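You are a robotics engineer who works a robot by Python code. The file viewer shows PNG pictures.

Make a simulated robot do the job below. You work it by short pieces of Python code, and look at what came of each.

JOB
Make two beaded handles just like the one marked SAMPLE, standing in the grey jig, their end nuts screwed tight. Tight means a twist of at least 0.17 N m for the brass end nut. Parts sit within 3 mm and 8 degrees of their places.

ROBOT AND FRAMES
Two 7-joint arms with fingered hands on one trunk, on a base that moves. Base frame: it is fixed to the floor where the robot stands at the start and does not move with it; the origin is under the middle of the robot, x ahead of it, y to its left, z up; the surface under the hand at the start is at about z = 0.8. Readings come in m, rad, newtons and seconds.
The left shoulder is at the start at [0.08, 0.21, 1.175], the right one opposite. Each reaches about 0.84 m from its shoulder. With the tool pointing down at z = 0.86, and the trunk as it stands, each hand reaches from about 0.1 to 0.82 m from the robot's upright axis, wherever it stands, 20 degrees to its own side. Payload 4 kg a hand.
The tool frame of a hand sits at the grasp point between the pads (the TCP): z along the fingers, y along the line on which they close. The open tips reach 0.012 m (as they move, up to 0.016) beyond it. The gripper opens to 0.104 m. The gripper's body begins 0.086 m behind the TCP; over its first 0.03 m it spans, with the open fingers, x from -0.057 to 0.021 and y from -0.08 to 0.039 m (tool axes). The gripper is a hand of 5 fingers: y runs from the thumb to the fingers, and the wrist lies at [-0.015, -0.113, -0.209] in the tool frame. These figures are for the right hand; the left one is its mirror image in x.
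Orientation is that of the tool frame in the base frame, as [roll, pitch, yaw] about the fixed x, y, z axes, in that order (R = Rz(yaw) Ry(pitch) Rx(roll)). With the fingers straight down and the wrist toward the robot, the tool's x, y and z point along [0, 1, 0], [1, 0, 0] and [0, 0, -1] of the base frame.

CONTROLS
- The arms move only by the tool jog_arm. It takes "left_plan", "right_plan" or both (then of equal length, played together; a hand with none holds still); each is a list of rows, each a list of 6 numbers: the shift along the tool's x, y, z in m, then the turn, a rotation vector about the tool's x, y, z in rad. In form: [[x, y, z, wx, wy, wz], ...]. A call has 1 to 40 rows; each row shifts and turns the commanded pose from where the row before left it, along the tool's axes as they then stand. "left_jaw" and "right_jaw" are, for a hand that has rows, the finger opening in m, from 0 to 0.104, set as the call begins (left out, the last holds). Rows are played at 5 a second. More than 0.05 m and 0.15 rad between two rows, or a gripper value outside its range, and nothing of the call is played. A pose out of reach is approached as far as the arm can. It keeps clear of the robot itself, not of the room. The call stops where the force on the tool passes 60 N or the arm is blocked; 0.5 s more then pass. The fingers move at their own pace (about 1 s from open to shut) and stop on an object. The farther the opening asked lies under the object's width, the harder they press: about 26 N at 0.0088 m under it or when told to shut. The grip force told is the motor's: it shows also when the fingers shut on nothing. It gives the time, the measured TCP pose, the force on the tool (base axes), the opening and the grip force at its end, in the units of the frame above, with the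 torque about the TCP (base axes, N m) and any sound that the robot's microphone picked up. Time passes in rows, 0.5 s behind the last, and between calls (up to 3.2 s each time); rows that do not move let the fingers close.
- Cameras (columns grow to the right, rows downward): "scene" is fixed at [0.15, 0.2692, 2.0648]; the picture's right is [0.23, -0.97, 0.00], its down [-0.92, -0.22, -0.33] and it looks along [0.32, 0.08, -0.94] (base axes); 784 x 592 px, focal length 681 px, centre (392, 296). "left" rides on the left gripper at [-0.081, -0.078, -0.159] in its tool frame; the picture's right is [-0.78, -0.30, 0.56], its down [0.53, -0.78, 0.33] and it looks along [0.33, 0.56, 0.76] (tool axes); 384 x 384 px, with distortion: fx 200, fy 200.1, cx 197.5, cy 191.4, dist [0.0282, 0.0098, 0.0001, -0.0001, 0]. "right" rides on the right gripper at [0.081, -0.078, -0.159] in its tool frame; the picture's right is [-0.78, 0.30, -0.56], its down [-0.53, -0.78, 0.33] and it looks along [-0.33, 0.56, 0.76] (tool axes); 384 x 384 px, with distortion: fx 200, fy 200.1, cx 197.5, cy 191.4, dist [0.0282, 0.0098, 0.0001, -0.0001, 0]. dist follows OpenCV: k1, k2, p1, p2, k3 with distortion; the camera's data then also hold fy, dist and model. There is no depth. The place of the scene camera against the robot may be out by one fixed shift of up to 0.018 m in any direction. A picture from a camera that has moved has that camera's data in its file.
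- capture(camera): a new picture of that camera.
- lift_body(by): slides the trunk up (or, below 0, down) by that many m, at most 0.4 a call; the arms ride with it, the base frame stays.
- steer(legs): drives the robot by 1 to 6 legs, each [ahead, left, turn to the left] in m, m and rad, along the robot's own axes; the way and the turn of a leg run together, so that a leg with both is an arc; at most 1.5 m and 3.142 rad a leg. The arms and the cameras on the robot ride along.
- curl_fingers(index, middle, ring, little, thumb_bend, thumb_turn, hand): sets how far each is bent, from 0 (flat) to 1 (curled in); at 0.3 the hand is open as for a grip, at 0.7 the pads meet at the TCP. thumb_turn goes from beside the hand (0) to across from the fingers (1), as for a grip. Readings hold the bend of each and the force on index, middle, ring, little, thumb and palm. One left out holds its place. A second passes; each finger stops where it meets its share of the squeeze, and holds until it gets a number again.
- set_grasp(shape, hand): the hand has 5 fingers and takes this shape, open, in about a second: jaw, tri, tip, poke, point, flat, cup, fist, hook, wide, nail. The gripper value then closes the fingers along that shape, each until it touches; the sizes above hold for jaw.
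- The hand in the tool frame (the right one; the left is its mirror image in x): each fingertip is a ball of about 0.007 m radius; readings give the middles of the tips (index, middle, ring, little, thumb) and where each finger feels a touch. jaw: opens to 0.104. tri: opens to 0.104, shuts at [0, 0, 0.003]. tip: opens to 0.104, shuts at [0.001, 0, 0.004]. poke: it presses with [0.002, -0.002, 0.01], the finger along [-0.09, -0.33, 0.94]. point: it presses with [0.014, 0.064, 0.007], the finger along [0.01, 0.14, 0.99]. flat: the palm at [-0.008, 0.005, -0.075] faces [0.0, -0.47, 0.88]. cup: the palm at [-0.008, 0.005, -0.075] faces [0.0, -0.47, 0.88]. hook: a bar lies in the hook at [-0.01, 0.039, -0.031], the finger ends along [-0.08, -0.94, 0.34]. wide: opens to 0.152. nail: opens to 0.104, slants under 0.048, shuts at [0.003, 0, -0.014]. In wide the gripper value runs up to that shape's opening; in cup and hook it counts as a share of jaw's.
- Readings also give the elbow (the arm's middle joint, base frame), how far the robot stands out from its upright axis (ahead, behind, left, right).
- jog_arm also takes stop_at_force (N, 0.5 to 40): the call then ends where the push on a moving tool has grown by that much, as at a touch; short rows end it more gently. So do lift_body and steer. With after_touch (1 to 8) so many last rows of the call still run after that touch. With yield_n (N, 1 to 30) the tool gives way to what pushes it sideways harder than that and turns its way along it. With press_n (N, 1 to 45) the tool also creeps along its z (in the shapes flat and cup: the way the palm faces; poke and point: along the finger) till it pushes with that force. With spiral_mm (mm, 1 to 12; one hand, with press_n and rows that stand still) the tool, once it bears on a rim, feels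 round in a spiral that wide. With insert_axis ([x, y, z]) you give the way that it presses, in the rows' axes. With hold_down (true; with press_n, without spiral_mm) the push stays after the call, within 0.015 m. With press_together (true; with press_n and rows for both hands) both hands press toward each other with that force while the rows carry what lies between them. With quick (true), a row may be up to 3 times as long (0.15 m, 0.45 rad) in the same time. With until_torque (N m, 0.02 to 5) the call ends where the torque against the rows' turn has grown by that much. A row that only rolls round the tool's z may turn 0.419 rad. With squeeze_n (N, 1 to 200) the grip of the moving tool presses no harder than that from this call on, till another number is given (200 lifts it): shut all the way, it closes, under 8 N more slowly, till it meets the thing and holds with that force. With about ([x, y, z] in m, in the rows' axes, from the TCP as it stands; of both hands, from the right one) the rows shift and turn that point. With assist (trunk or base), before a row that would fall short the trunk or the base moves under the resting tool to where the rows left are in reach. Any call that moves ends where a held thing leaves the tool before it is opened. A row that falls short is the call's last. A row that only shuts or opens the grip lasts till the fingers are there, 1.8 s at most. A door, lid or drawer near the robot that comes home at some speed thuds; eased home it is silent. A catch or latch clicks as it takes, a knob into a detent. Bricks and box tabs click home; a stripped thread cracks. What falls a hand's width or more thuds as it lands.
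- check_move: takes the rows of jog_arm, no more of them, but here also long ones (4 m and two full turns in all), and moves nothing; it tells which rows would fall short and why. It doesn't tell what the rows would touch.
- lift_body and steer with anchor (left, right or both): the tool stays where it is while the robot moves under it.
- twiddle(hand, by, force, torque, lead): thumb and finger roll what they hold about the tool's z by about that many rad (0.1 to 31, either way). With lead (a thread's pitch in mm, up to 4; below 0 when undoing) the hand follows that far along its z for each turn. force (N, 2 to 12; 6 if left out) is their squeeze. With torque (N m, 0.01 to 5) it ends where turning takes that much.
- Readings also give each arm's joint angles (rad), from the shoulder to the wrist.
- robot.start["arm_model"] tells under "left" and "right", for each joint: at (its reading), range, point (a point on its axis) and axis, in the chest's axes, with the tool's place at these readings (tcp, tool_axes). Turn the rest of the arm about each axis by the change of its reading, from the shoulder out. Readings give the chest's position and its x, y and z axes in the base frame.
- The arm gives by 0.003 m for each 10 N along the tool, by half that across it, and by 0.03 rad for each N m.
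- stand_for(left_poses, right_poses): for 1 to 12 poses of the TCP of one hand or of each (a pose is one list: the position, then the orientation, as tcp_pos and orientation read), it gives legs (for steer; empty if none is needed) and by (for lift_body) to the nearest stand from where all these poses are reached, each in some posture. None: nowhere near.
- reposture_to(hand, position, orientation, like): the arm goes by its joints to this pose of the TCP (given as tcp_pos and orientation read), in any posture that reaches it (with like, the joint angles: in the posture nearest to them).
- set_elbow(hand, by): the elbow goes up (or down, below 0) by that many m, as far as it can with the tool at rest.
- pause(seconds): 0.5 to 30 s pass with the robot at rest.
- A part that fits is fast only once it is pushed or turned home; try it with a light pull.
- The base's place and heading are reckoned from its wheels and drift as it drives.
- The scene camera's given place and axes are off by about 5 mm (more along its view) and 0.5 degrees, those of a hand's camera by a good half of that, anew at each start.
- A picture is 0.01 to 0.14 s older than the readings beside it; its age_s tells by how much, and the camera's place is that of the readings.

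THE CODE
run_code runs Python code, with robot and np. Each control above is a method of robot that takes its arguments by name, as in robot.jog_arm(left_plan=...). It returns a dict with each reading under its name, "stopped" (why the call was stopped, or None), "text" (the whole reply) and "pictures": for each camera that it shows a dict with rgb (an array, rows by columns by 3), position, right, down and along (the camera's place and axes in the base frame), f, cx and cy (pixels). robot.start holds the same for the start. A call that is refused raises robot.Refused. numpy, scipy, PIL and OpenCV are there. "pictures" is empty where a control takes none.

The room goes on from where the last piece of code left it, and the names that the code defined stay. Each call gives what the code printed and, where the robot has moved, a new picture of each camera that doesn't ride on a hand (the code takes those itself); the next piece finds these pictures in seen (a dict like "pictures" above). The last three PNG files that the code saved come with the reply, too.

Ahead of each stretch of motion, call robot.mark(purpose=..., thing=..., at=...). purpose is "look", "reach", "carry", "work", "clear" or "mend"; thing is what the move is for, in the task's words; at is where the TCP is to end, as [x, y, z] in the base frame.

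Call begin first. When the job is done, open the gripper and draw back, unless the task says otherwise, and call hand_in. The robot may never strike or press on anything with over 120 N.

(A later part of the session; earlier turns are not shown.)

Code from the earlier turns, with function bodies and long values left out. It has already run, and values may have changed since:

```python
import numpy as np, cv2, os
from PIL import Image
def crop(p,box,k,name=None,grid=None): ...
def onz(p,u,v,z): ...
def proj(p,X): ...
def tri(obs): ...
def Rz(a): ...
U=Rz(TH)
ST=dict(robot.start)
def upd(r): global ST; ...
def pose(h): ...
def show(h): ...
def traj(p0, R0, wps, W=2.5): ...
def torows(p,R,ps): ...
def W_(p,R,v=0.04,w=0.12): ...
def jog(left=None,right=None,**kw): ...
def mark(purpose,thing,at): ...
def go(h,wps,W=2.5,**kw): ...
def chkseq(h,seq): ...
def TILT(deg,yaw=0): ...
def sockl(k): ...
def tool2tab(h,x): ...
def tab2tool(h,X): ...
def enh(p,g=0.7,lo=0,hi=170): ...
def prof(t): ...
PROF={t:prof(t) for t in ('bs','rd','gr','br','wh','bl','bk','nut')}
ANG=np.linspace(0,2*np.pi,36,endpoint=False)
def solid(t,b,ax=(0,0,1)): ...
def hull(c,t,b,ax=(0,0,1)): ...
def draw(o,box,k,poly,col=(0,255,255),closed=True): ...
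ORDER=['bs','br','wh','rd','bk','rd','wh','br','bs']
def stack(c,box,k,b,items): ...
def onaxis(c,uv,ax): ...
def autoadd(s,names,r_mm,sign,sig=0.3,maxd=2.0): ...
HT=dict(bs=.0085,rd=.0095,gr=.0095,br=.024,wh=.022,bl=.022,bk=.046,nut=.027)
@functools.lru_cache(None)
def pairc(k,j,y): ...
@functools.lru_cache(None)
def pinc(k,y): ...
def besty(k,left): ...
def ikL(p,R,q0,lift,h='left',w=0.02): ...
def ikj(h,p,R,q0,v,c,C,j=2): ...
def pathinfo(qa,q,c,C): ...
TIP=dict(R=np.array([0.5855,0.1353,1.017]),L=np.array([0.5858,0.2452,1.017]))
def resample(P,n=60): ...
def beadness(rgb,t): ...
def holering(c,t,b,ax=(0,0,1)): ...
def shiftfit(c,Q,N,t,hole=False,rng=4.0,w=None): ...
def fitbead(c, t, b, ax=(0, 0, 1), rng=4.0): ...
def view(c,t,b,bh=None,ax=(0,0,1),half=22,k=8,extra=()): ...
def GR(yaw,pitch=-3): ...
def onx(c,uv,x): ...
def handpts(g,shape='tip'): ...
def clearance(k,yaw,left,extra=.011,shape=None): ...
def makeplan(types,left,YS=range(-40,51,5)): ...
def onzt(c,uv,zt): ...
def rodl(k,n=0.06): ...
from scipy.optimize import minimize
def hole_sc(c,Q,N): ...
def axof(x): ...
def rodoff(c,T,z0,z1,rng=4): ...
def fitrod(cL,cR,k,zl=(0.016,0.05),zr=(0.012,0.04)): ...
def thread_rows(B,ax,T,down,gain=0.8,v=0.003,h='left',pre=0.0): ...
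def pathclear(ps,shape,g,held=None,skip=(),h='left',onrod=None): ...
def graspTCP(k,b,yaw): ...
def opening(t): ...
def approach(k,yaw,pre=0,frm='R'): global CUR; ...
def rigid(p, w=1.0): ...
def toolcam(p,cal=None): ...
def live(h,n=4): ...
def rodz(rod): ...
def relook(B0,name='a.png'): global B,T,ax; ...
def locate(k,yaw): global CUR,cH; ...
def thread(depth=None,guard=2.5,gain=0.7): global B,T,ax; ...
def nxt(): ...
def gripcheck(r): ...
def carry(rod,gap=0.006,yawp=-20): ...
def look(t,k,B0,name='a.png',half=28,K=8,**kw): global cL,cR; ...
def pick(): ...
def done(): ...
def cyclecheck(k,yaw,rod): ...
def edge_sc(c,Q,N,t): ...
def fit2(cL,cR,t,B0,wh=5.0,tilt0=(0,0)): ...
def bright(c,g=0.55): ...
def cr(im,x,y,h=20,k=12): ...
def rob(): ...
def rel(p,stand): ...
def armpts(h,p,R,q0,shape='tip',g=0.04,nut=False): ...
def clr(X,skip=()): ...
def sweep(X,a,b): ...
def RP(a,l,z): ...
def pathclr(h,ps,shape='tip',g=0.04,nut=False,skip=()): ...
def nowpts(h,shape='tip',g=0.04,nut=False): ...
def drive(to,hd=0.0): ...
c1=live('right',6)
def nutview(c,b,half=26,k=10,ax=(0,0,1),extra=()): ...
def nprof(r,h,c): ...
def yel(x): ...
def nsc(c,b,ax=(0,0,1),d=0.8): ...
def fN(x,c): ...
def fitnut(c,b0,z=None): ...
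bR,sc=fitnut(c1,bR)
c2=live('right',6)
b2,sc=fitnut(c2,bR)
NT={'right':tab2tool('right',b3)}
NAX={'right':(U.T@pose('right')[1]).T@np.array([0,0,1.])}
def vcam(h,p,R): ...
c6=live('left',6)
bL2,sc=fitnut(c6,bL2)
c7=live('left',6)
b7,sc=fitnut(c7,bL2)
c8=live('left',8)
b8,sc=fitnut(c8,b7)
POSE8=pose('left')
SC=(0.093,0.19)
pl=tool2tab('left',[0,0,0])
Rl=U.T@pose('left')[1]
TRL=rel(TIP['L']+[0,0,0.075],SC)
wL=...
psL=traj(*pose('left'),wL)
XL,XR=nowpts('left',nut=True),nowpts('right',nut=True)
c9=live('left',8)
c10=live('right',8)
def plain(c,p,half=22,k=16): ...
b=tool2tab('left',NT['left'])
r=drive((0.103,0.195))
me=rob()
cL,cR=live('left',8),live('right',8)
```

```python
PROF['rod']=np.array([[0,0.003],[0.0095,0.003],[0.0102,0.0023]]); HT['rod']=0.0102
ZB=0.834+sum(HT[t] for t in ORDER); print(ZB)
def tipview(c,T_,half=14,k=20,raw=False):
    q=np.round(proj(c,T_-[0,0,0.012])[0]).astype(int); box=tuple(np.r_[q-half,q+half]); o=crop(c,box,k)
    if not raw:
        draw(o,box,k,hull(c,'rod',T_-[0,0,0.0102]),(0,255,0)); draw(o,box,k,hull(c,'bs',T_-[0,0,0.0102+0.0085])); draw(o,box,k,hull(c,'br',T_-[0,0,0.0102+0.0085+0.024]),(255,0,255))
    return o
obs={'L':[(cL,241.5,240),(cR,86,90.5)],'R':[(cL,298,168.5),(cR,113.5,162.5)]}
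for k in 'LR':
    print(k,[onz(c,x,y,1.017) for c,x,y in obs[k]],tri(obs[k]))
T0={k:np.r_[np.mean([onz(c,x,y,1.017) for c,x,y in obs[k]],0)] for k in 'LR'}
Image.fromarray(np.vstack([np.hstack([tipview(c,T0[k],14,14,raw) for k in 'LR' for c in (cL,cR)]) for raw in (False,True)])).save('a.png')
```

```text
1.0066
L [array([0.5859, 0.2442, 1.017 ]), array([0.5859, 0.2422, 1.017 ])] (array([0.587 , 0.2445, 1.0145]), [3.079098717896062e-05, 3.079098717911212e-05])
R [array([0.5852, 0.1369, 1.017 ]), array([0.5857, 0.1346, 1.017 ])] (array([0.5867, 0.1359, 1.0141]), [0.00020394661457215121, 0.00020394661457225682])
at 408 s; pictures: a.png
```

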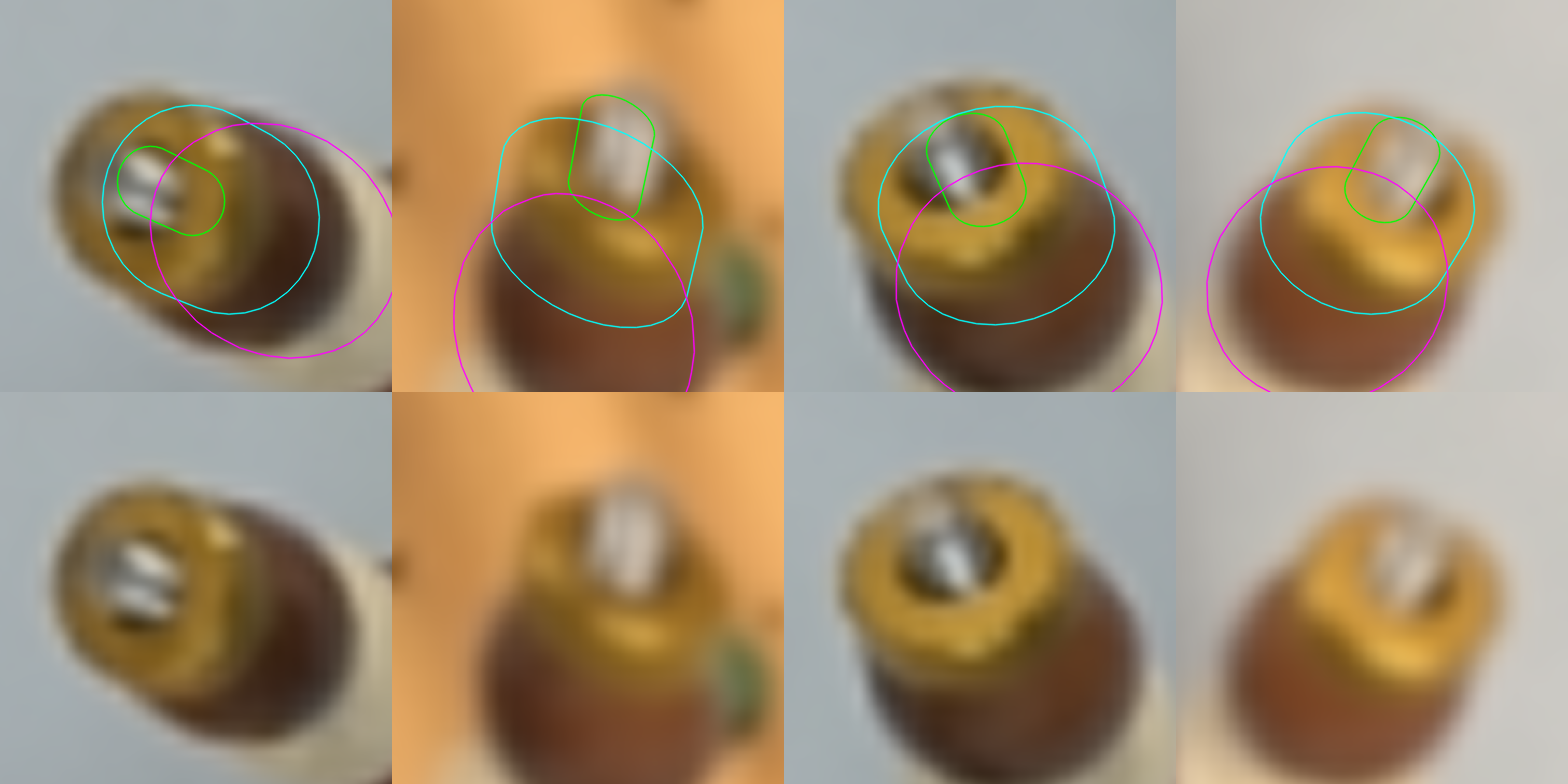

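```python
from scipy.ndimage import gaussian_filter
def feat(rgb,wl=0.25):
    x=rgb.astype(float); s=x.sum(-1,keepdims=True)+30
    return np.concatenate([(x[...,0:1]-x[...,1:2])/s*1.5,(x[...,1:2]-x[...,2:3])/s,wl*0.3*np.log(s)],-1)
def masks(c,box,polys,sig,ss=6):
    w,h=box[2]-box[0],box[3]-box[1]; lab=np.zeros((h*ss,w*ss),np.uint8)
    for i,P in enumerate(polys):
        Q=((P-np.array(box[:2])+0.5)*ss-0.5); cv2.fillConvexPoly(lab,np.round(Q*16).astype(np.int32),i+1,8,4)
    return np.stack([gaussian_filter((lab==i).reshape(h,ss,w,ss).mean((1,3)),sig) for i in range(len(polys)+1)],-1)
def resid(c,box,polys,sig,wt=None):
    M=masks(c,box,polys,sig); I=c['rgb'][box[1]:box[3],box[0]:box[2]].astype(float); h,w=I.shape[:2]
    W_t=np.ones(h*w) if wt is None else wt.ravel()
    yy,xx=np.mgrid[:h,:w]/max(h,w)-.5
    A=np.concatenate([M,M[...,:1]*xx[...,None],M[...,:1]*yy[...,None]],-1).reshape(h*w,-1)
    co=np.linalg.solve((A*W_t[:,None]).T@A+1e-3*np.eye(A.shape[1]),(A*W_t[:,None]).T@I.reshape(-1,3)); S=np.clip(A@co,0,255).reshape(h,w,3)
    e=((feat(S)-feat(I))**2).sum(-1).ravel(); return (np.sqrt(e+0.02**2)*W_t).sum()/W_t.sum(),S
def topface(c,t,b,ax=(0,0,1),r=None):
    ax=np.array(ax,float); ax/=np.linalg.norm(ax); e1=np.cross([0,1,0],ax); e1/=np.linalg.norm(e1); e2=np.cross(ax,e1); h,r0=PROF[t][-1]
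    return proj(c,np.array(b)+h*ax+(r or r0)*(np.cos(ANG)[:,None]*e1+np.sin(ANG)[:,None]*e2))
def stackpolys(c,T_,n=5,rod=True):
    z=T_[2]-0.0102; P=[]
    for t in ORDER[::-1][:n]: z-=HT[t]; P.append(hull(c,t,np.r_[T_[:2],z]))
    P=P[::-1]
    if rod: P+=[topface(c,'bs',T_-[0,0,0.0102+HT['bs']]),hull(c,'rod',T_-[0,0,0.0102])]
    return P
SIG={'left':0.7,'right':1.0}
def nm(f,x0,st,**kw):
    x0=np.array(x0,float); return minimize(f,x0,method='Nelder-Mead',options=dict(initial_simplex=np.vstack([x0,x0+np.diag(st*np.ones(len(x0)))]),xatol=0.03,fatol=1e-6,maxfev=kw.get('n',300)))
def fitstack(c,T_,half=19,zc=0.024,wt=None):
    q=np.round(proj(c,T_-[0,0,zc])[0]).astype(int); box=tuple(np.r_[q-half,q+half])
    f=lambda x:resid(c,box,stackpolys(c,T_+np.r_[x*1e-3,0]),SIG[c['hand']],wt(box) if wt else None)[0]
    r=nm(f,[0,0],2.0); r=nm(f,r.x,0.7); return T_+np.r_[r.x*1e-3,0],r.fun
F={}
for k in 'LR':
    for c in (cL,cR):
        F[k,c['hand']],e=fitstack(c,T0[k]+[.003,.002,0]); print(k,c['hand'],F[k,c['hand']],round(e,4))
    print(' tri',tri([(c,*proj(c,F[k,c['hand']])[0]) for c in(cL,cR)]))
Image.fromarray(np.hstack([tipview(c,F[k,c['hand']],16,12) for k in 'LR' for c in (cL,cR)])).save('a.png')
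```

```text
L left [0.5896 0.2454 1.017 ] 0.0265
L right [0.5888 0.2463 1.017 ] 0.0304
 tri (array([0.5886, 0.2452, 1.0183]), [0.00033226014553198075, 0.0003322601455319574])
R left [0.5887 0.1351 1.017 ] 0.0271
R right [0.5876 0.136  1.017 ] 0.0244
 tri (array([0.5876, 0.1355, 1.0182]), [0.00045365593589786975, 0.00045365593589785213])
at 408 s; pictures: a.png
```

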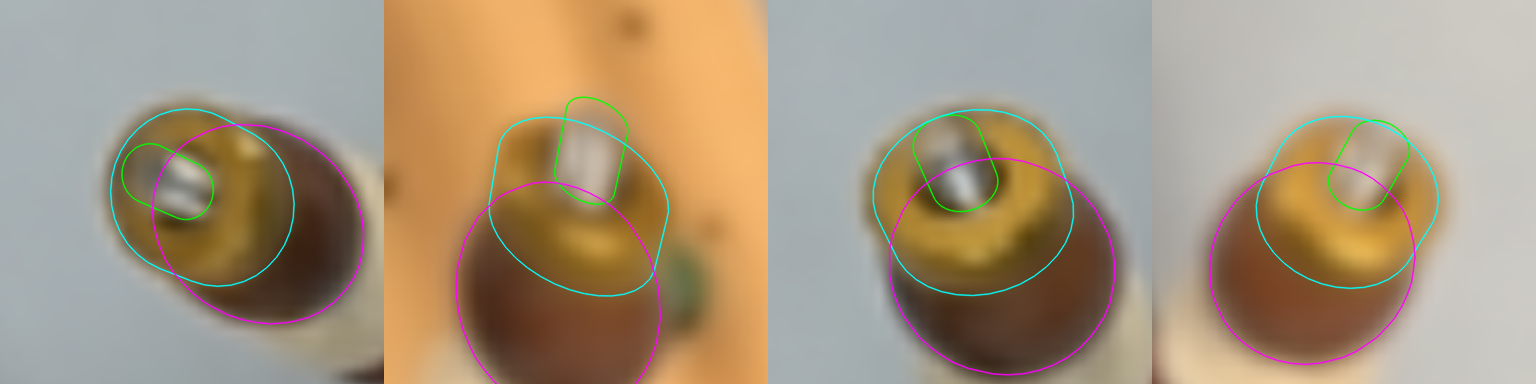

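```python
TIP={k:np.r_[(F[k,'left'][:2]+F[k,'right'][:2])/2,1.017] for k in 'LR'}; print(TIP)
def nprof(r,h,c,cb=0.0008): return np.array([[0,r-cb],[cb,r],[h-c,r],[h,r-c]])
def nutpolys(c,b,ax=(0,0,1)):
    P=PROF['nut']; ax=np.array(ax,float)/np.linalg.norm(ax); PROF['_c']=P[2:]-[P[2,0],0]
    return [hull(c,'nut',b,ax),hull(c,'_c',np.array(b)+ax*P[2,0],ax),topface(c,'nut',b,ax)]
def fingerwt(c,h,box,ps=None,ft=None,both=False):
    p,R=ps or pose(h); ft=np.array(ft if ft is not None else ST[h+'_fingertips']); S=[]
    for t in np.linspace(0,1,8):
        S.append([*(ft[4]+t*np.array([0,-0.004,-0.04])),0.0095+0.004*t]); S.append([*(ft[0]+t*np.array([0,0.02,-0.02])),0.0085])
    yy,xx=np.mgrid[box[1]:box[3],box[0]:box[2]]; w=np.ones(xx.shape)
    for s_ in S:
        X=U.T@(p+R@s_[:3]); q=proj(c,X)[0]; d=(X-c['position']); rp=s_[3]*200/(d@c['along'])*np.sqrt(np.linalg.norm(d)/(d@c['along']))
        w[np.hypot(xx-q[0],yy-q[1])<rp]=0
    return w
def nutres(c,b,ax,box,wt): return resid(c,box,nutpolys(c,b,ax),SIG[c['hand']],wt)[0]
def boxat(c,p,half): q=np.round(proj(c,p)[0]).astype(int); return tuple(np.r_[q-half,q+half])
# size: from the open-finger pictures on the table, left and right
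sets=[(c7,b7,22),(c2,b2,21),(c6,bL2,18),(c1,bR,16)]
bx=[boxat(c,b+[0,0,.011],hf) for c,b,hf in sets]
def disc(box,c,b,m=3.0):
    P=hull(c,'nut',b); yy,xx=np.mgrid[box[1]:box[3],box[0]:box[2]]
    return np.array([cv2.pointPolygonTest(P.astype(np.float32),(float(x),float(y)),True)>-m for x,y in zip(xx.ravel(),yy.ravel())],float).reshape(xx.shape)
wts=[disc(bx[i],c,b) for i,(c,b,_) in enumerate(sets)]
def fsz(x):
    PROF['nut']=nprof(*(x[:3]*1e-3)); return sum(nutres(c,b+np.r_[x[3+2*i:5+2*i]*1e-3,0],(0,0,1),bx[i],wts[i]) for i,(c,b,_) in enumerate(sets[:2]))
r_=nm(fsz,[11.7,22.5,3,0,0,0,0],0.6,n=700); r_=nm(fsz,r_.x,0.3,n=500); print(r_.x,r_.fun); fsz(r_.x)
def nview(c,b,ax=(0,0,1),half=22,k=12,T_=None):
    box=boxat(c,np.array(b)+[0,0,.011 if T_ is None else 0.002],half); o=crop(c,box,k); P=nutpolys(c,b,ax); draw(o,box,k,P[0]); draw(o,box,k,P[2],(255,0,255))
    if T_ is not None:
        for Q in stackpolys(c,T_,3)[:3]: draw(o,box,k,Q,(0,255,0))
        draw(o,box,k,hull(c,'rod',T_-[0,0,0.0102]),(255,255,0))
    return o
Image.fromarray(np.hstack([nview(c,b+np.r_[r_.x[3+2*i:5+2*i]*1e-3,0],k=16) for i,(c,b,_) in enumerate(sets[:2])])).save('a.png')
```

```text
{'L': array([0.5892, 0.2458, 1.017 ]), 'R': array([0.5881, 0.1355, 1.017 ])}
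[11.5264 23.0341  3.3843 -0.5756  0.8795  0.0086 -0.2088] 0.06416719299460236
at 408 s; pictures: a.png
```

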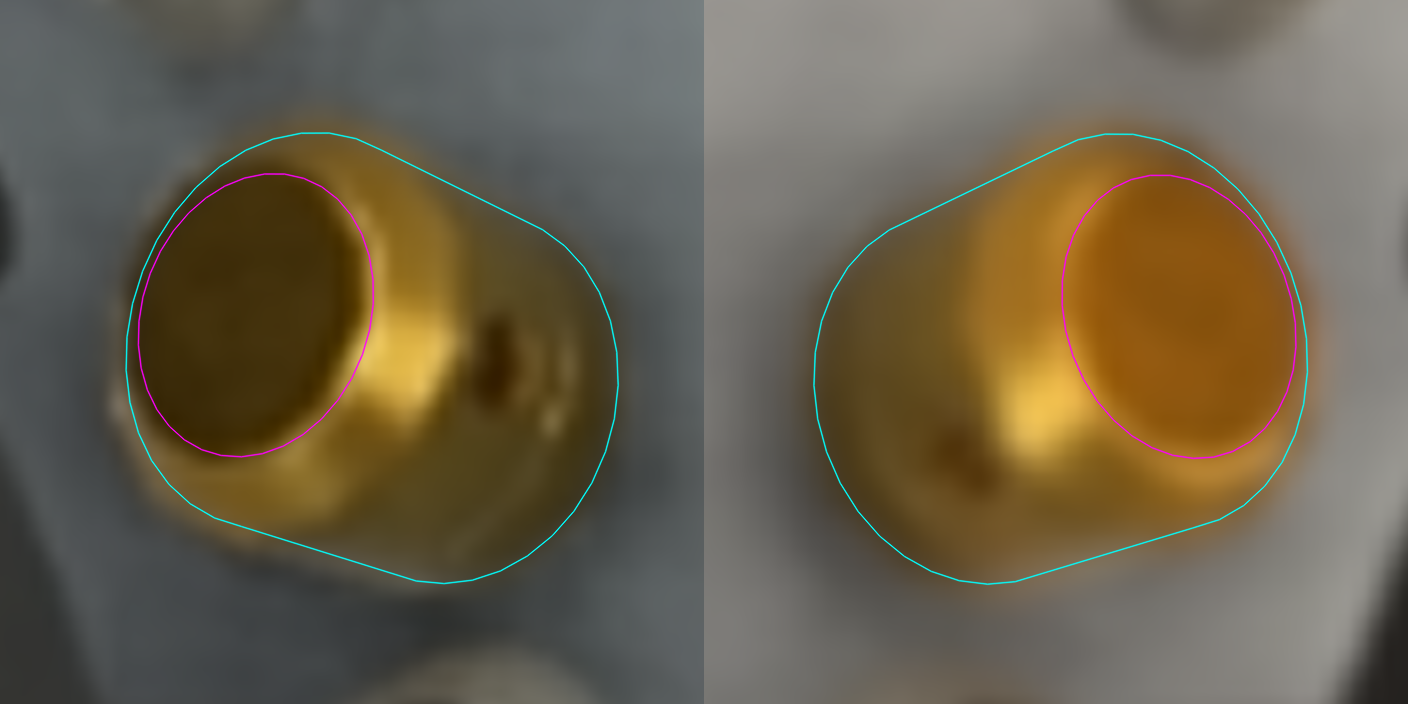

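```python
PROF['nut']=nprof(0.012,0.0237,0.0037,0.0015); HT['nut']=0.0237
def fitheld(c,h,b,ax,half=22,ft=None,ps=None,extra=None):
    box=boxat(c,np.array(b)+[0,0,.011],half); wt=disc(box,c,b,3.5)*fingerwt(c,h,box,ps,ft)
    if extra is not None: wt=wt*extra(box)
    f=lambda x:nutres(c,b+np.r_[x*1e-3,0],ax,box,wt); r=nm(f,[0,0],1.0); r=nm(f,r.x,0.4); return b+np.r_[r.x*1e-3,0],r.fun
def nutax(h): return (U.T@pose(h)[1])@NAX[h]
bb,e=fitheld(c8,'left',b8,(0,0,1),ps=POSE8); p8,R8=POSE8; NT['left']=R8.T@(U@bb-p8); print('on table, tool',NT['left']*1e3)
b=tool2tab('left',NT['left']); ax=nutax('left'); print(b,ax)
bl,e=fitheld(cL,'left',b,ax); br_,e2=fitheld(cR,'left',b,ax,half=28); print(bl,e,br_,e2,tab2tool('left',bl)*1e3,tab2tool('left',br_)*1e3)
print(tri([(cL,*proj(cL,bl)[0]),(cR,*proj(cR,br_)[0])]))
Image.fromarray(np.hstack([nview(c8,bb,k=11,half=24),nview(cL,bl,ax,k=11,half=24),nview(cR,br_,ax,k=11,half=24)])).save('a.png')
```

```text
on table, tool [ 0.6646 -2.0907 14.7463]
[0.5905 0.2542 1.0782] [0.0026 0.001  1.    ]
[0.5911 0.2542 1.0782] 0.0334929754534328 [0.5909 0.2531 1.0782] 0.04083970208457196 [ 0.851  -1.5296 14.7608] [-0.2244 -1.3279 14.7683]
(array([0.5915, 0.2543, 1.0773]), [0.00013057792867001097, 0.0001305779286698987])
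at 408 s; pictures: a.png
```

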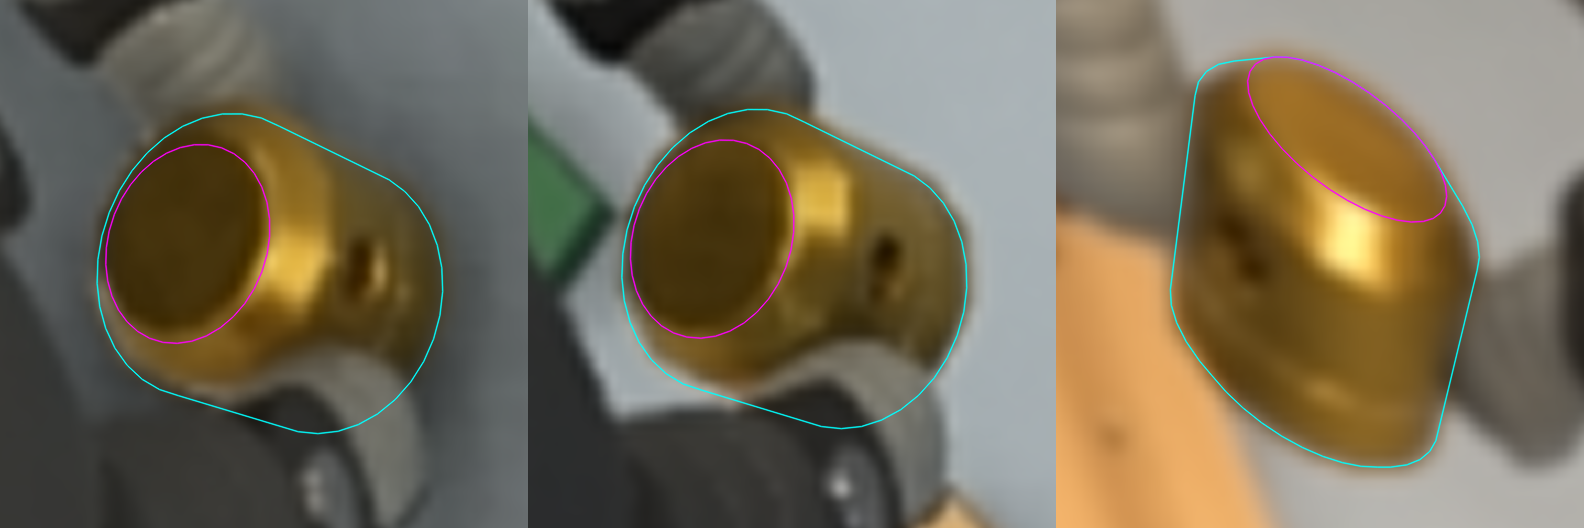

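```python
NT['left']=tab2tool('left',(bl+br_)/2*0.5+bl*0.5); print(NT['left']*1e3)
pl=tool2tab('left',[0,0,0]); Rl=U.T@pose('left')[1]; d=-np.array([0.0019,0.0082,0.054])
mark('carry','left end nut onto the rod',pl+d)
r=go('left',[W_(pl+d*[0.8,0.8,0.6],Rl,0.014),W_(pl+d,Rl,0.008)],W=2)
def notnut(c,b,ax,h,m=2.0):
    def w(box):
        P=hull(c,'nut',b,ax).astype(np.float32); yy,xx=np.mgrid[box[1]:box[3],box[0]:box[2]]
        return np.array([cv2.pointPolygonTest(P,(float(x),float(y)),True)<-m for x,y in zip(xx.ravel(),yy.ravel())],float).reshape(xx.shape)*fingerwt(c,h,box)
    return w
def notstack(c,T_,b,ax):
    def w(box):
        yy,xx=np.mgrid[box[1]:box[3],box[0]:box[2]]; out=np.ones(xx.shape); Pn=hull(c,'nut',b,ax).astype(np.float32); Ps=[Q.astype(np.float32) for Q in stackpolys(c,T_,3)]
        for i in range(xx.shape[0]):
            for j in range(xx.shape[1]):
                q=(float(xx[i,j]),float(yy[i,j]))
                if cv2.pointPolygonTest(Pn,q,True)<2.0 and max(cv2.pointPolygonTest(Q,q,True) for Q in Ps)>-1.5: out[i,j]=0
        return out
    return w
def nlook(h,rod,name='a.png',dz=0.0):
    global cL,cR,NB,NTIP
    cL,cR=live('left',8),live('right',8); b=tool2tab(h,NT[h])+[0,0,dz]; ax=nutax(h); NB={}; NTIP={}; ims=[]
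    for c in (cL,cR):
        own=c['hand']==h
        NB[c['hand']],e=fitheld(c,h,b,ax,half=22 if own else 26,extra=notstack(c,TIP[rod],b,ax))
        NTIP[c['hand']],e2=fitstack(c,TIP[rod],half=22,zc=0.045,wt=notnut(c,NB[c['hand']],ax,h))
        print(c['hand'],'nut-tip mm',np.round((NB[c['hand']]-NTIP[c['hand']])*1e3,1),'nut',np.round((NB[c['hand']]-b)*1e3,1),'tip',np.round((NTIP[c['hand']]-TIP[rod])*1e3,1),round(e,3),round(e2,3))
        ims.append(nview(c,NB[c['hand']],ax,34,11,NTIP[c['hand']]))
    N3,e=tri([(c,*proj(c,NB[c['hand']])[0]) for c in(cL,cR)]); T3,e2=tri([(c,*proj(c,NTIP[c['hand']])[0]) for c in(cL,cR)])
    print('stereo nut-tip',np.round((N3-T3)*1e3,1),'nut z',N3[2].round(4),'tip z',T3[2].round(4))
    Image.fromarray(np.hstack(ims)).save(name); return N3-T3
nlook('left','L')
```

```text
[ 0.5821 -1.4792 14.7627]
left t 410.4 stop None | tab [0.5885 0.2445 1.0391] rot [ -0.44  -1.48 -24.52] F [-0.1, 0.8, 0.1] T [-0.02, -0.04, -0.01] gap 0.0218 gf 10.2 [8.5, 0.0, 0.0, 0.1, 8.5, 0.0]
left nut-tip mm [0.1 0.7 7.3] nut [-0.1  0.2  0. ] tip [-1.7 -1.   0. ] 0.034 0.033
right nut-tip mm [ 0.6 -2.5  7.3] nut [ 1.2 -2.2  0. ] tip [-0.8 -0.1  0. ] 0.037 0.045
stereo nut-tip [2.6 1.6 3. ] nut z 1.0206 tip z 1.0176
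at 410 s; pictures: scene, a.png
```

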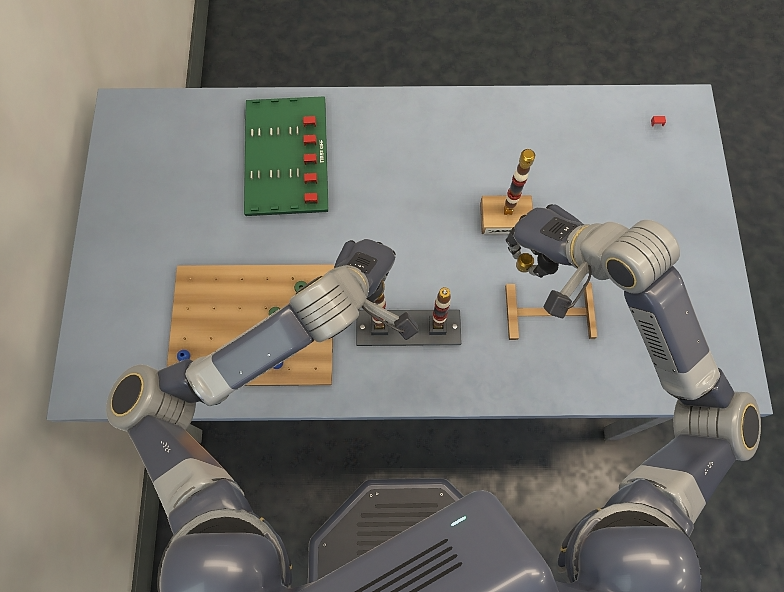

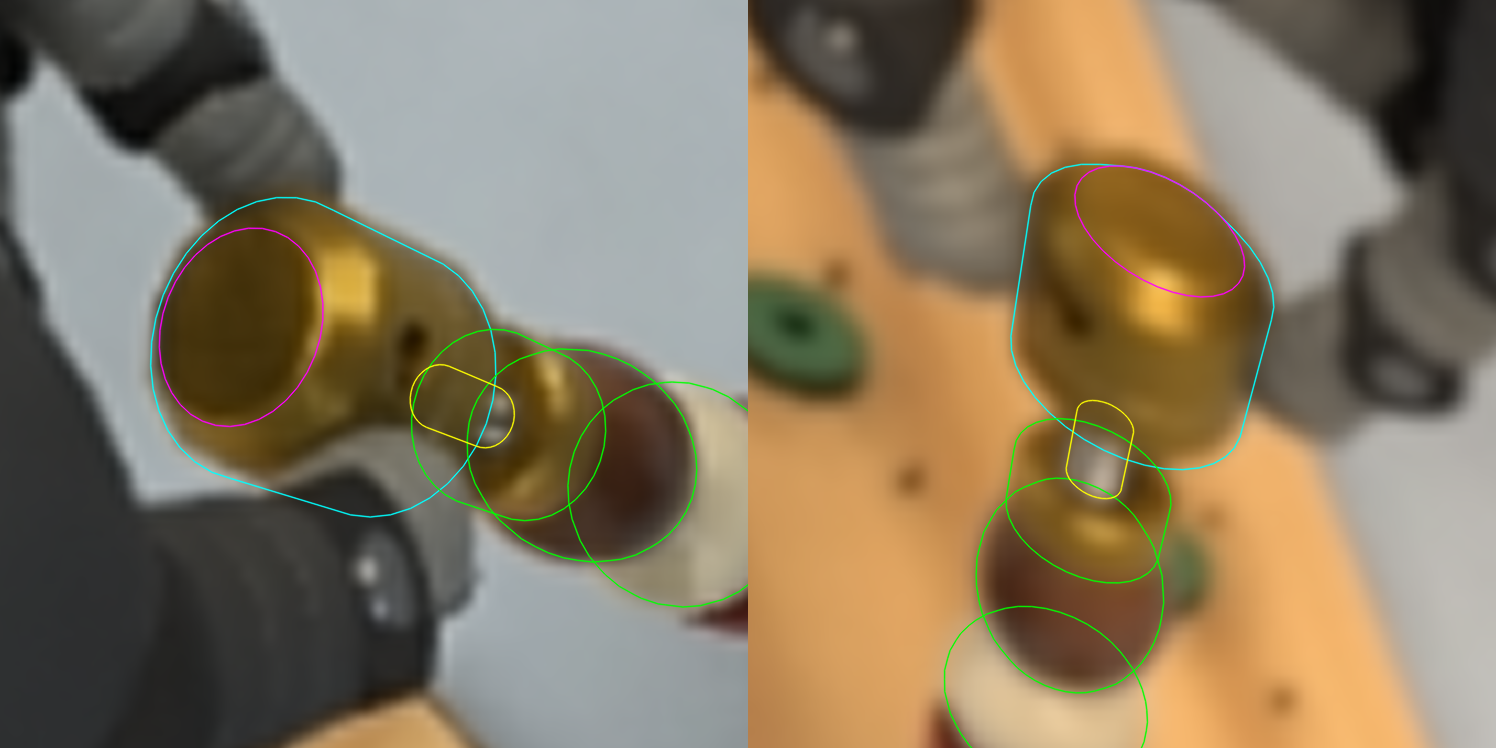

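```python
def feat(rgb,wl=0.9):
    x=rgb.astype(float); s=x.sum(-1,keepdims=True)+30
    return np.concatenate([(x[...,0:1]-x[...,1:2])/s*1.5,(x[...,1:2]-x[...,2:3])/s,wl*0.3*np.log(s)],-1)
nlook('left','L')
b=tool2tab('left',NT['left']); Image.fromarray(np.hstack([nview(cR,b+[0.0006,-0.0003,0],nutax('left'),24,15,NTIP['right']),crop(cR,boxat(cR,b+[0.0006,-0.0003,.002],24),15)])).save('b.png')
```

```text
left nut-tip mm [0.5 0.8 7.3] nut [0.3 0.3 0. ] tip [-1.6 -0.9  0. ] 0.054 0.046
right nut-tip mm [ 0.5 -1.1  7.3] nut [ 1.3 -0.5  0. ] tip [-0.6  0.1  0. ] 0.052 0.054
stereo nut-tip [1.7 1.2 5. ] nut z 1.0228 tip z 1.0177
at 410 s; pictures: a.png, b.png
```

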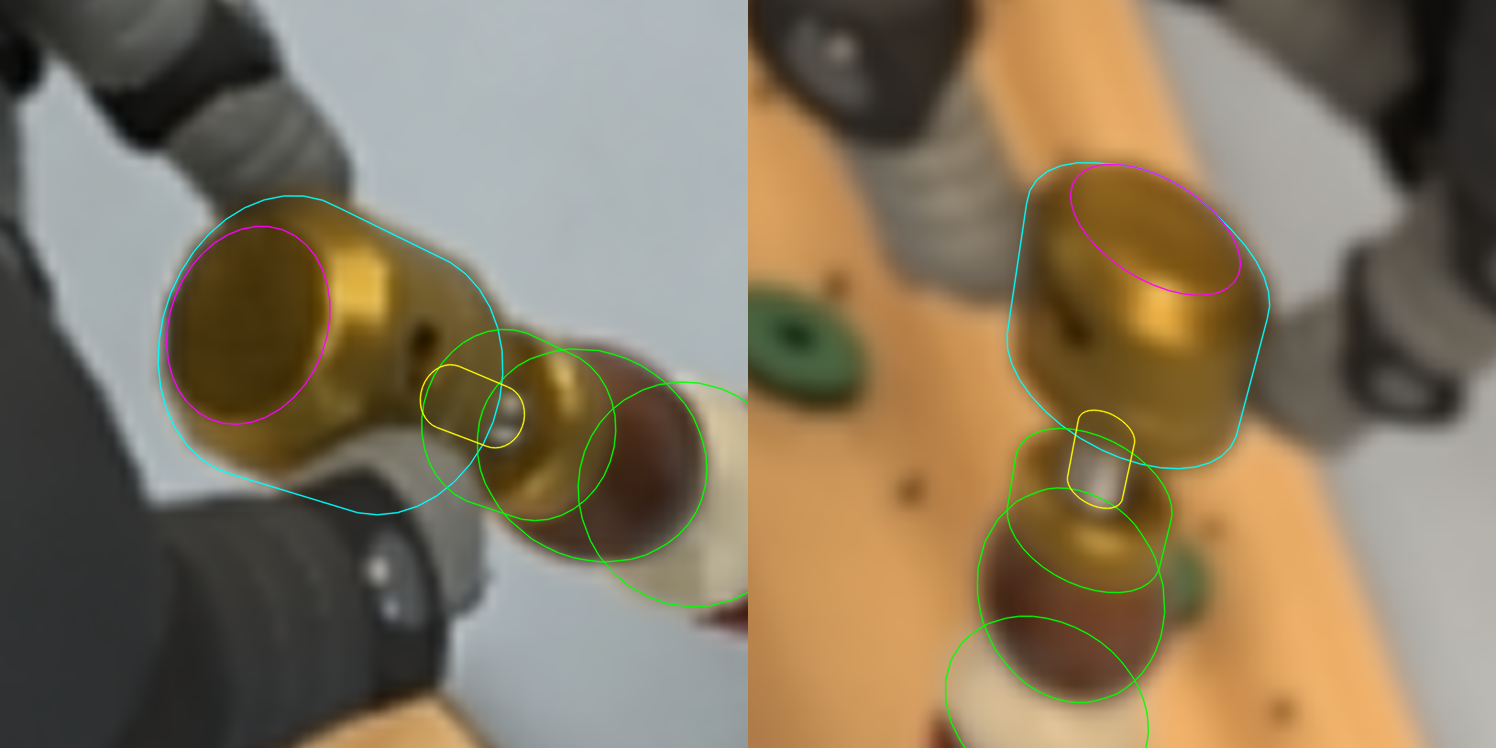

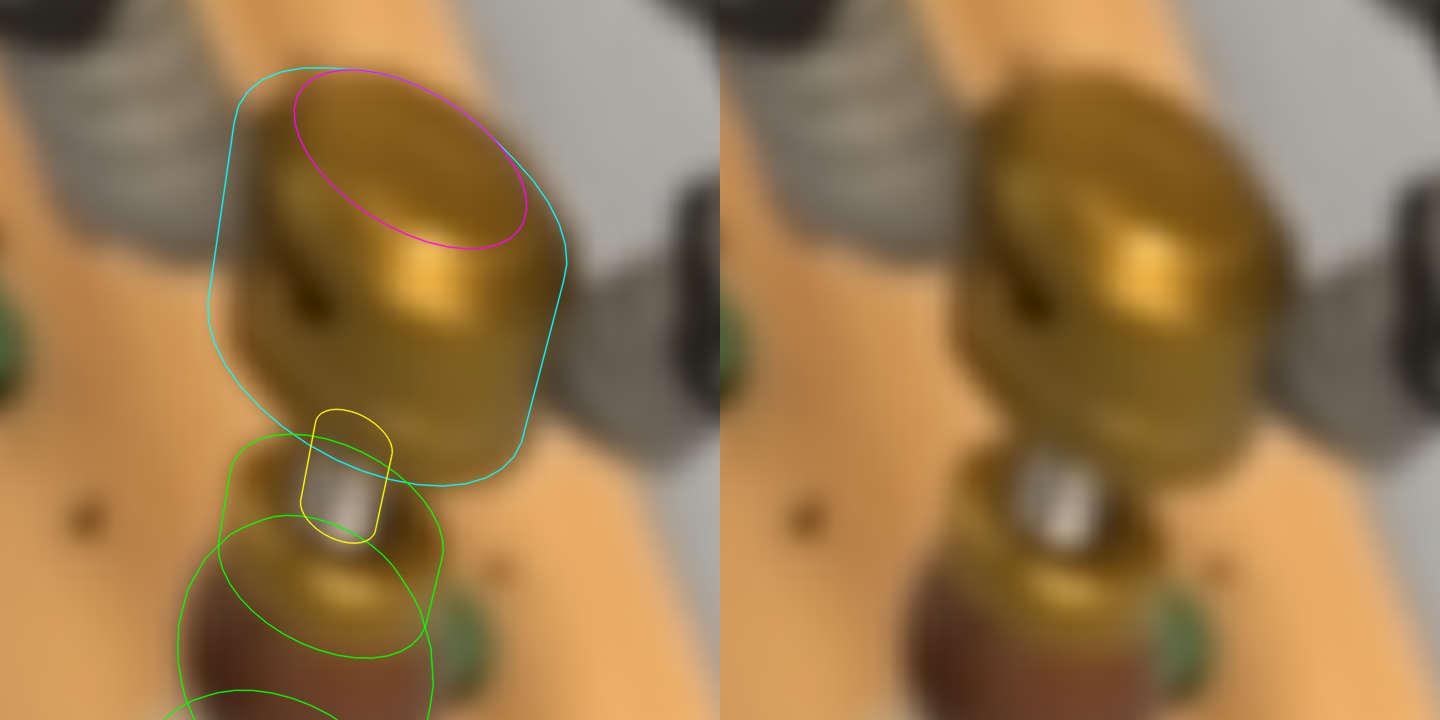

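```python
p,R=pose('left'); pt=U.T@p; Rt=U.T@R; z_hov=pt[2]; p1=pt+[-0.0009,-0.0005,0]
zs=[0.002,0.0045,0.006,0.0075,0.009,0.0105,0.012,0.0135,0.015]
mark('work','left end nut onto the rod',p1-[0,0,0.01])
r=jog(left=torows(p,R,[(U@(p1-[0,0,z]),R) for z in zs]),stop_at_force=2.0)
print([l for l in r['text'].split('\n') if 'stopped' in l or 'heard' in l or 'touch' in l],'went',(z_hov-tool2tab('left',[0,0,0])[2])*1e3)
nlook('left','L')
```

```text
left t 412.4 stop stopped in row 8 (left hand): the force on the tool changed by as much as was asked; the commanded pose now lies on the row's line, as far along as the tool got | tab [0.5899 0.2437 1.0303] rot [ -0.44  -1.48 -24.52] F [0.8, -0.7, -0.3] T [-0.01, 0.0, 0.0] gap 0.0213 gf 10.4 [8.7, 0.1, 0.0, 0.0, 8.7, 0.1]
['left_touch: [[0.0001, 0.0123, 0.0041], -, -, -, [-0.0005, -0.0126, 0.0029]]', 'right_touch: [[0.0008, 0.0125, 0.0034], -, -, -, [0.0009, -0.0133, 0.0028]]', "stopped in row 8 (left hand): the force on the tool changed by as much as was asked; the commanded pose now lies on the row's line, as far along as the tool got"] went 8.799999999999919
left nut-tip mm [-1.   0.2 -1.5] nut [ 0.2 -0.1  0. ] tip [ 1.  -1.4  0. ] 0.053 0.052
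right nut-tip mm [-0.5 -1.9 -1.5] nut [ 0.2 -1.2  0. ] tip [ 0.6 -0.5  0. ] 0.048 0.054
stereo nut-tip [ 0.8  0.9 -4.4] nut z 1.0141 tip z 1.0185
at 412 s; pictures: scene, a.png
```

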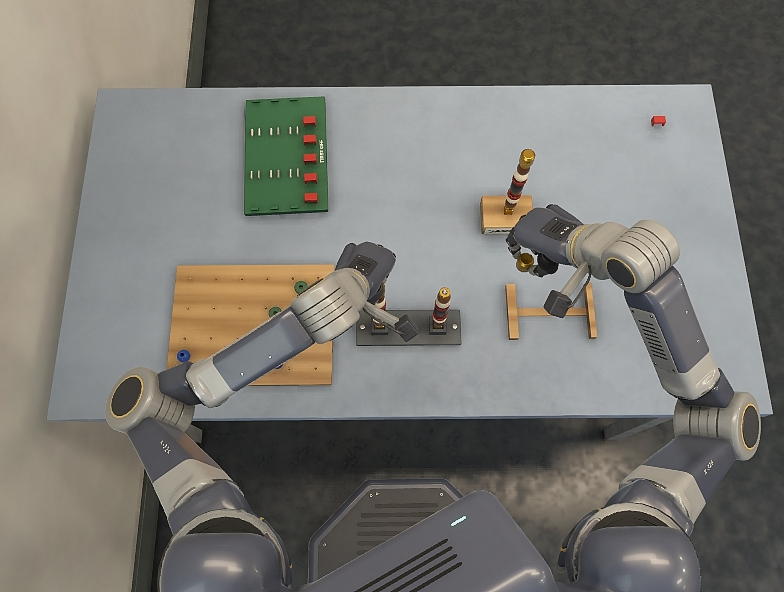

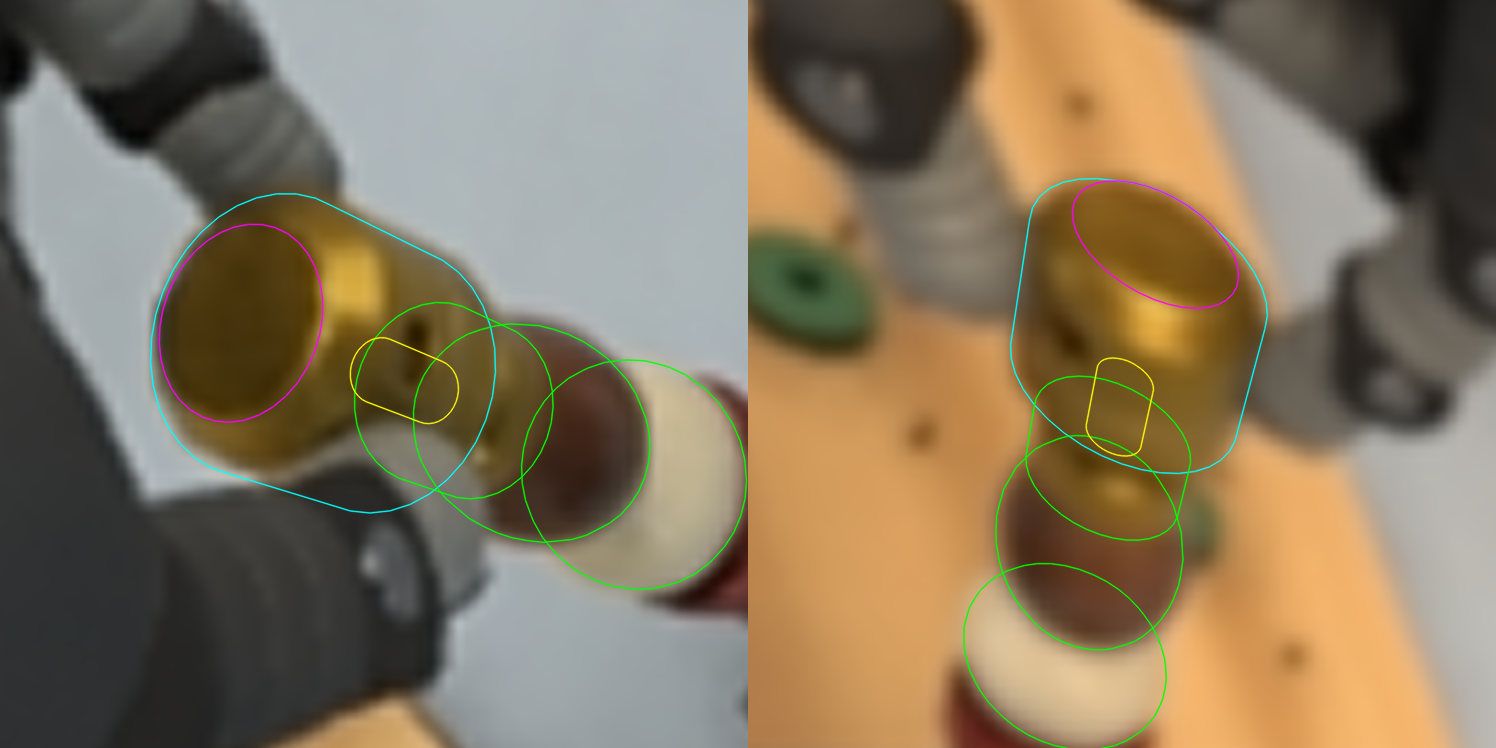

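```python
def turnrows(h,ang,step=0.12,dz=0.0):
    p,R=pose(h); c_=p+R@(NT[h]+NAX[h]*0.0118); n=int(np.ceil(abs(ang)/step)); ps=[]
    for i in range(1,n+1):
        Q=Rz(-ang*i/n); ps.append((c_+Q@(p-c_)-[0,0,dz*i/n],Q@R))
    return torows(p,R,ps),ps
rows,ps=turnrows('left',1.05)
print(pathclr('left',ps,g=0.024,skip=('stackL',))[0][::2]); rows=[[0.]*6]*2+rows
print(robot.check_move(left_plan=rows)['text'].split('\n')[0])
mark('work','left end nut',tool2tab('left',[0,0,0]))
r=jog(left=rows,press_n=2.5,until_torque=0.12)
print([l for l in r['text'].split('\n') if any(w in l for w in('stopped','heard','touch','mean','allow'))],ST['left_joint angles'])
nlook('left','L')
```

```text
[(0.079, 'stackR'), (0.072, 'stackR'), (0.066, 'stackR'), (0.061, 'stackR'), (0.059, 'stackR')]
every row is in reach
left t 415.0 stop None | tab [0.5879 0.244  1.031 ] rot [ -1.13  -1.23 -84.79] F [-0.3, 0.7, 2.0] T [-0.01, 0.02, 0.05] gap 0.021 gf 10.3 [8.8, 0.0, 0.1, 0.1, 9.0, 0.1]
['left_touch: [[0.0001, 0.0119, 0.0041], -, -, -, [0.0017, -0.0128, 0.0041]]', 'right_touch: [[0.0005, 0.0115, 0.003], -, -, -, [0.0012, -0.0133, 0.003]]', "left joints allow a turn about the tool's z of: [2.269, -3.491]"] [0.578, 1.141, -1.129, 1.499, 1.515, -1.424, -0.696]
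left nut-tip mm [-0.8  1.3 -0.8] nut [ 0.4 -0.2  0. ] tip [ 0.3 -2.1  0. ] 0.054 0.056
right nut-tip mm [ 0.1 -3.  -0.8] nut [ 1.2 -2.9  0. ] tip [ 0.3 -0.6  0. ] 0.081 0.054
stereo nut-tip [ 1.2 -0.2 -4. ] nut z 1.0141 tip z 1.0181
at 415 s; pictures: scene, a.png
```

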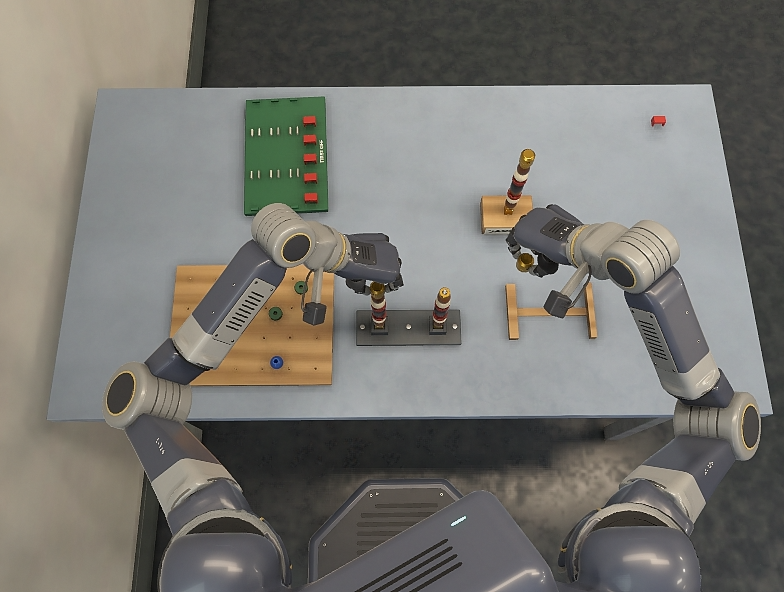

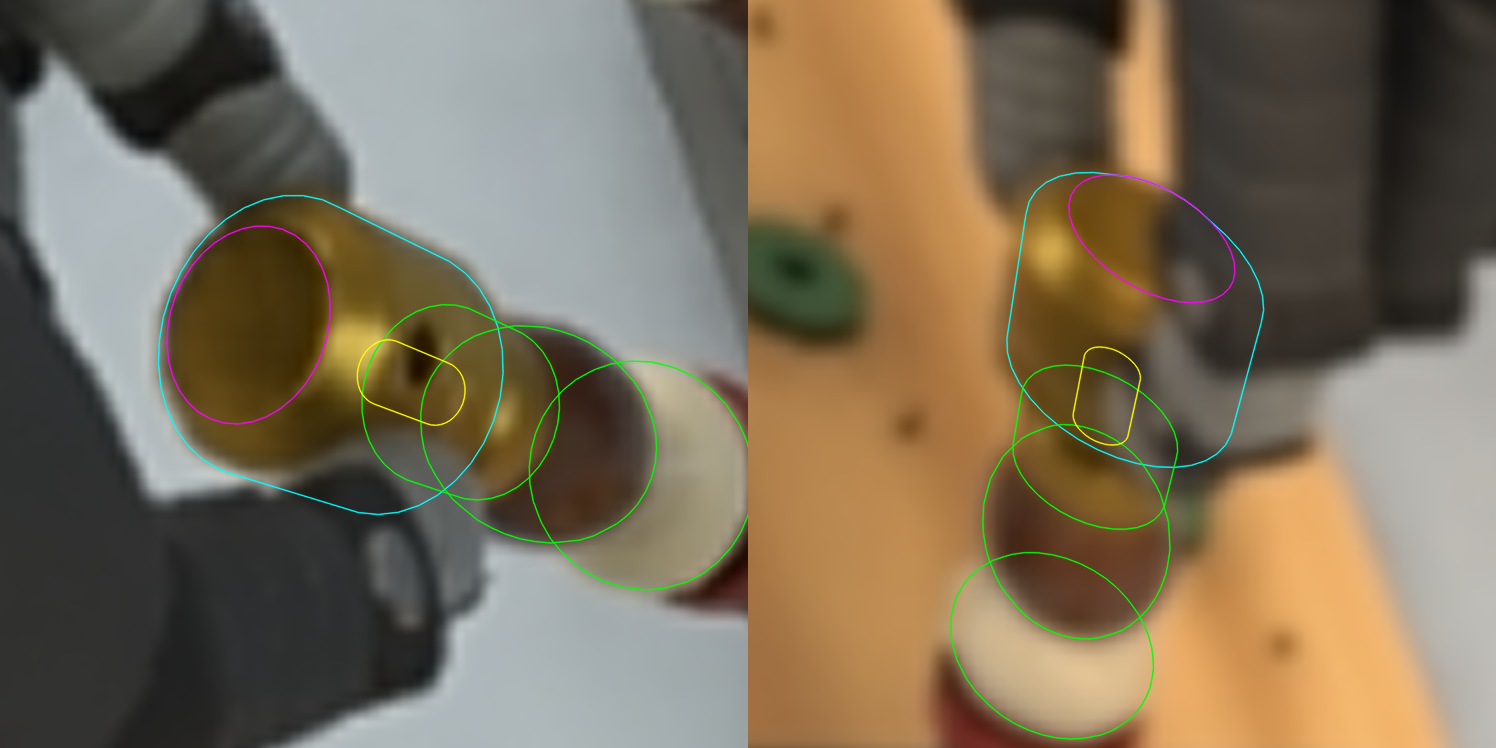

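```python
z_a=tool2tab('left',[0,0,0])[2]
r=upd(robot.twiddle(hand='left',by=12.6,force=6,torque=0.2,lead=1.0)); show('left')
print('\n'.join(l for l in r['text'].split('\n') if not l.startswith(('right','chest','robot x','stands','trunk'))))
nlook('left','L')
```

```text
left t 453.0 stop None | tab [0.5864 0.244  1.0272] rot [ -1.18  -1.1  -84.73] F [0.5, 0.3, -0.3] T [0.01, 0.0, -0.01] gap 0.03 gf 0.0 [0.0, 0.0, 0.0, 0.1, 0.0, 0.0]
clock: 453.0
left_tcp_pos: [0.513, 0.3744, 1.0272]
left_orientation: [3.116, 0.002, 0.328]
left_force: [0.5, 0.3, -0.3]
left_torque: [0.01, 0.0, -0.01]
left_finger_gap: 0.03
left_finger_force: 0.0
left_shape: tip
left_bend: [0.59, 0.95, 0.98, 0.98, 0.59, 1.0]
left_finger forces: [0.0, 0.0, 0.0, 0.1, 0.0, 0.0]
left_fingertips: [[-0.0017, 0.021, 0.0044], [0.0077, -0.0033, -0.0508], [0.0251, -0.0048, -0.0587], [0.0374, -0.0073, -0.0648], [0.0002, -0.021, 0.0026]]
left_joint angles: [0.581, 1.134, -1.133, 1.503, 1.51, -1.421, -0.698]
left_elbow: [0.252, 0.6362, 1.1207]
fingers rolled: 12.584
strokes: 19
left nut-tip mm [-0.7  1.3 -4.6] nut [ 0.4 -0.6  0. ] tip [-1.3 -2.6  0. ] 0.051 0.056
right nut-tip mm [-0.8 20.6 -4.6] nut [ 1.4 21.   0. ] tip [-0.2 -0.3  0. ] 0.069 0.065
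stereo nut-tip [-6.8  7.   8.7] nut z 1.0273 tip z 1.0186
at 453 s; pictures: scene, a.png
```

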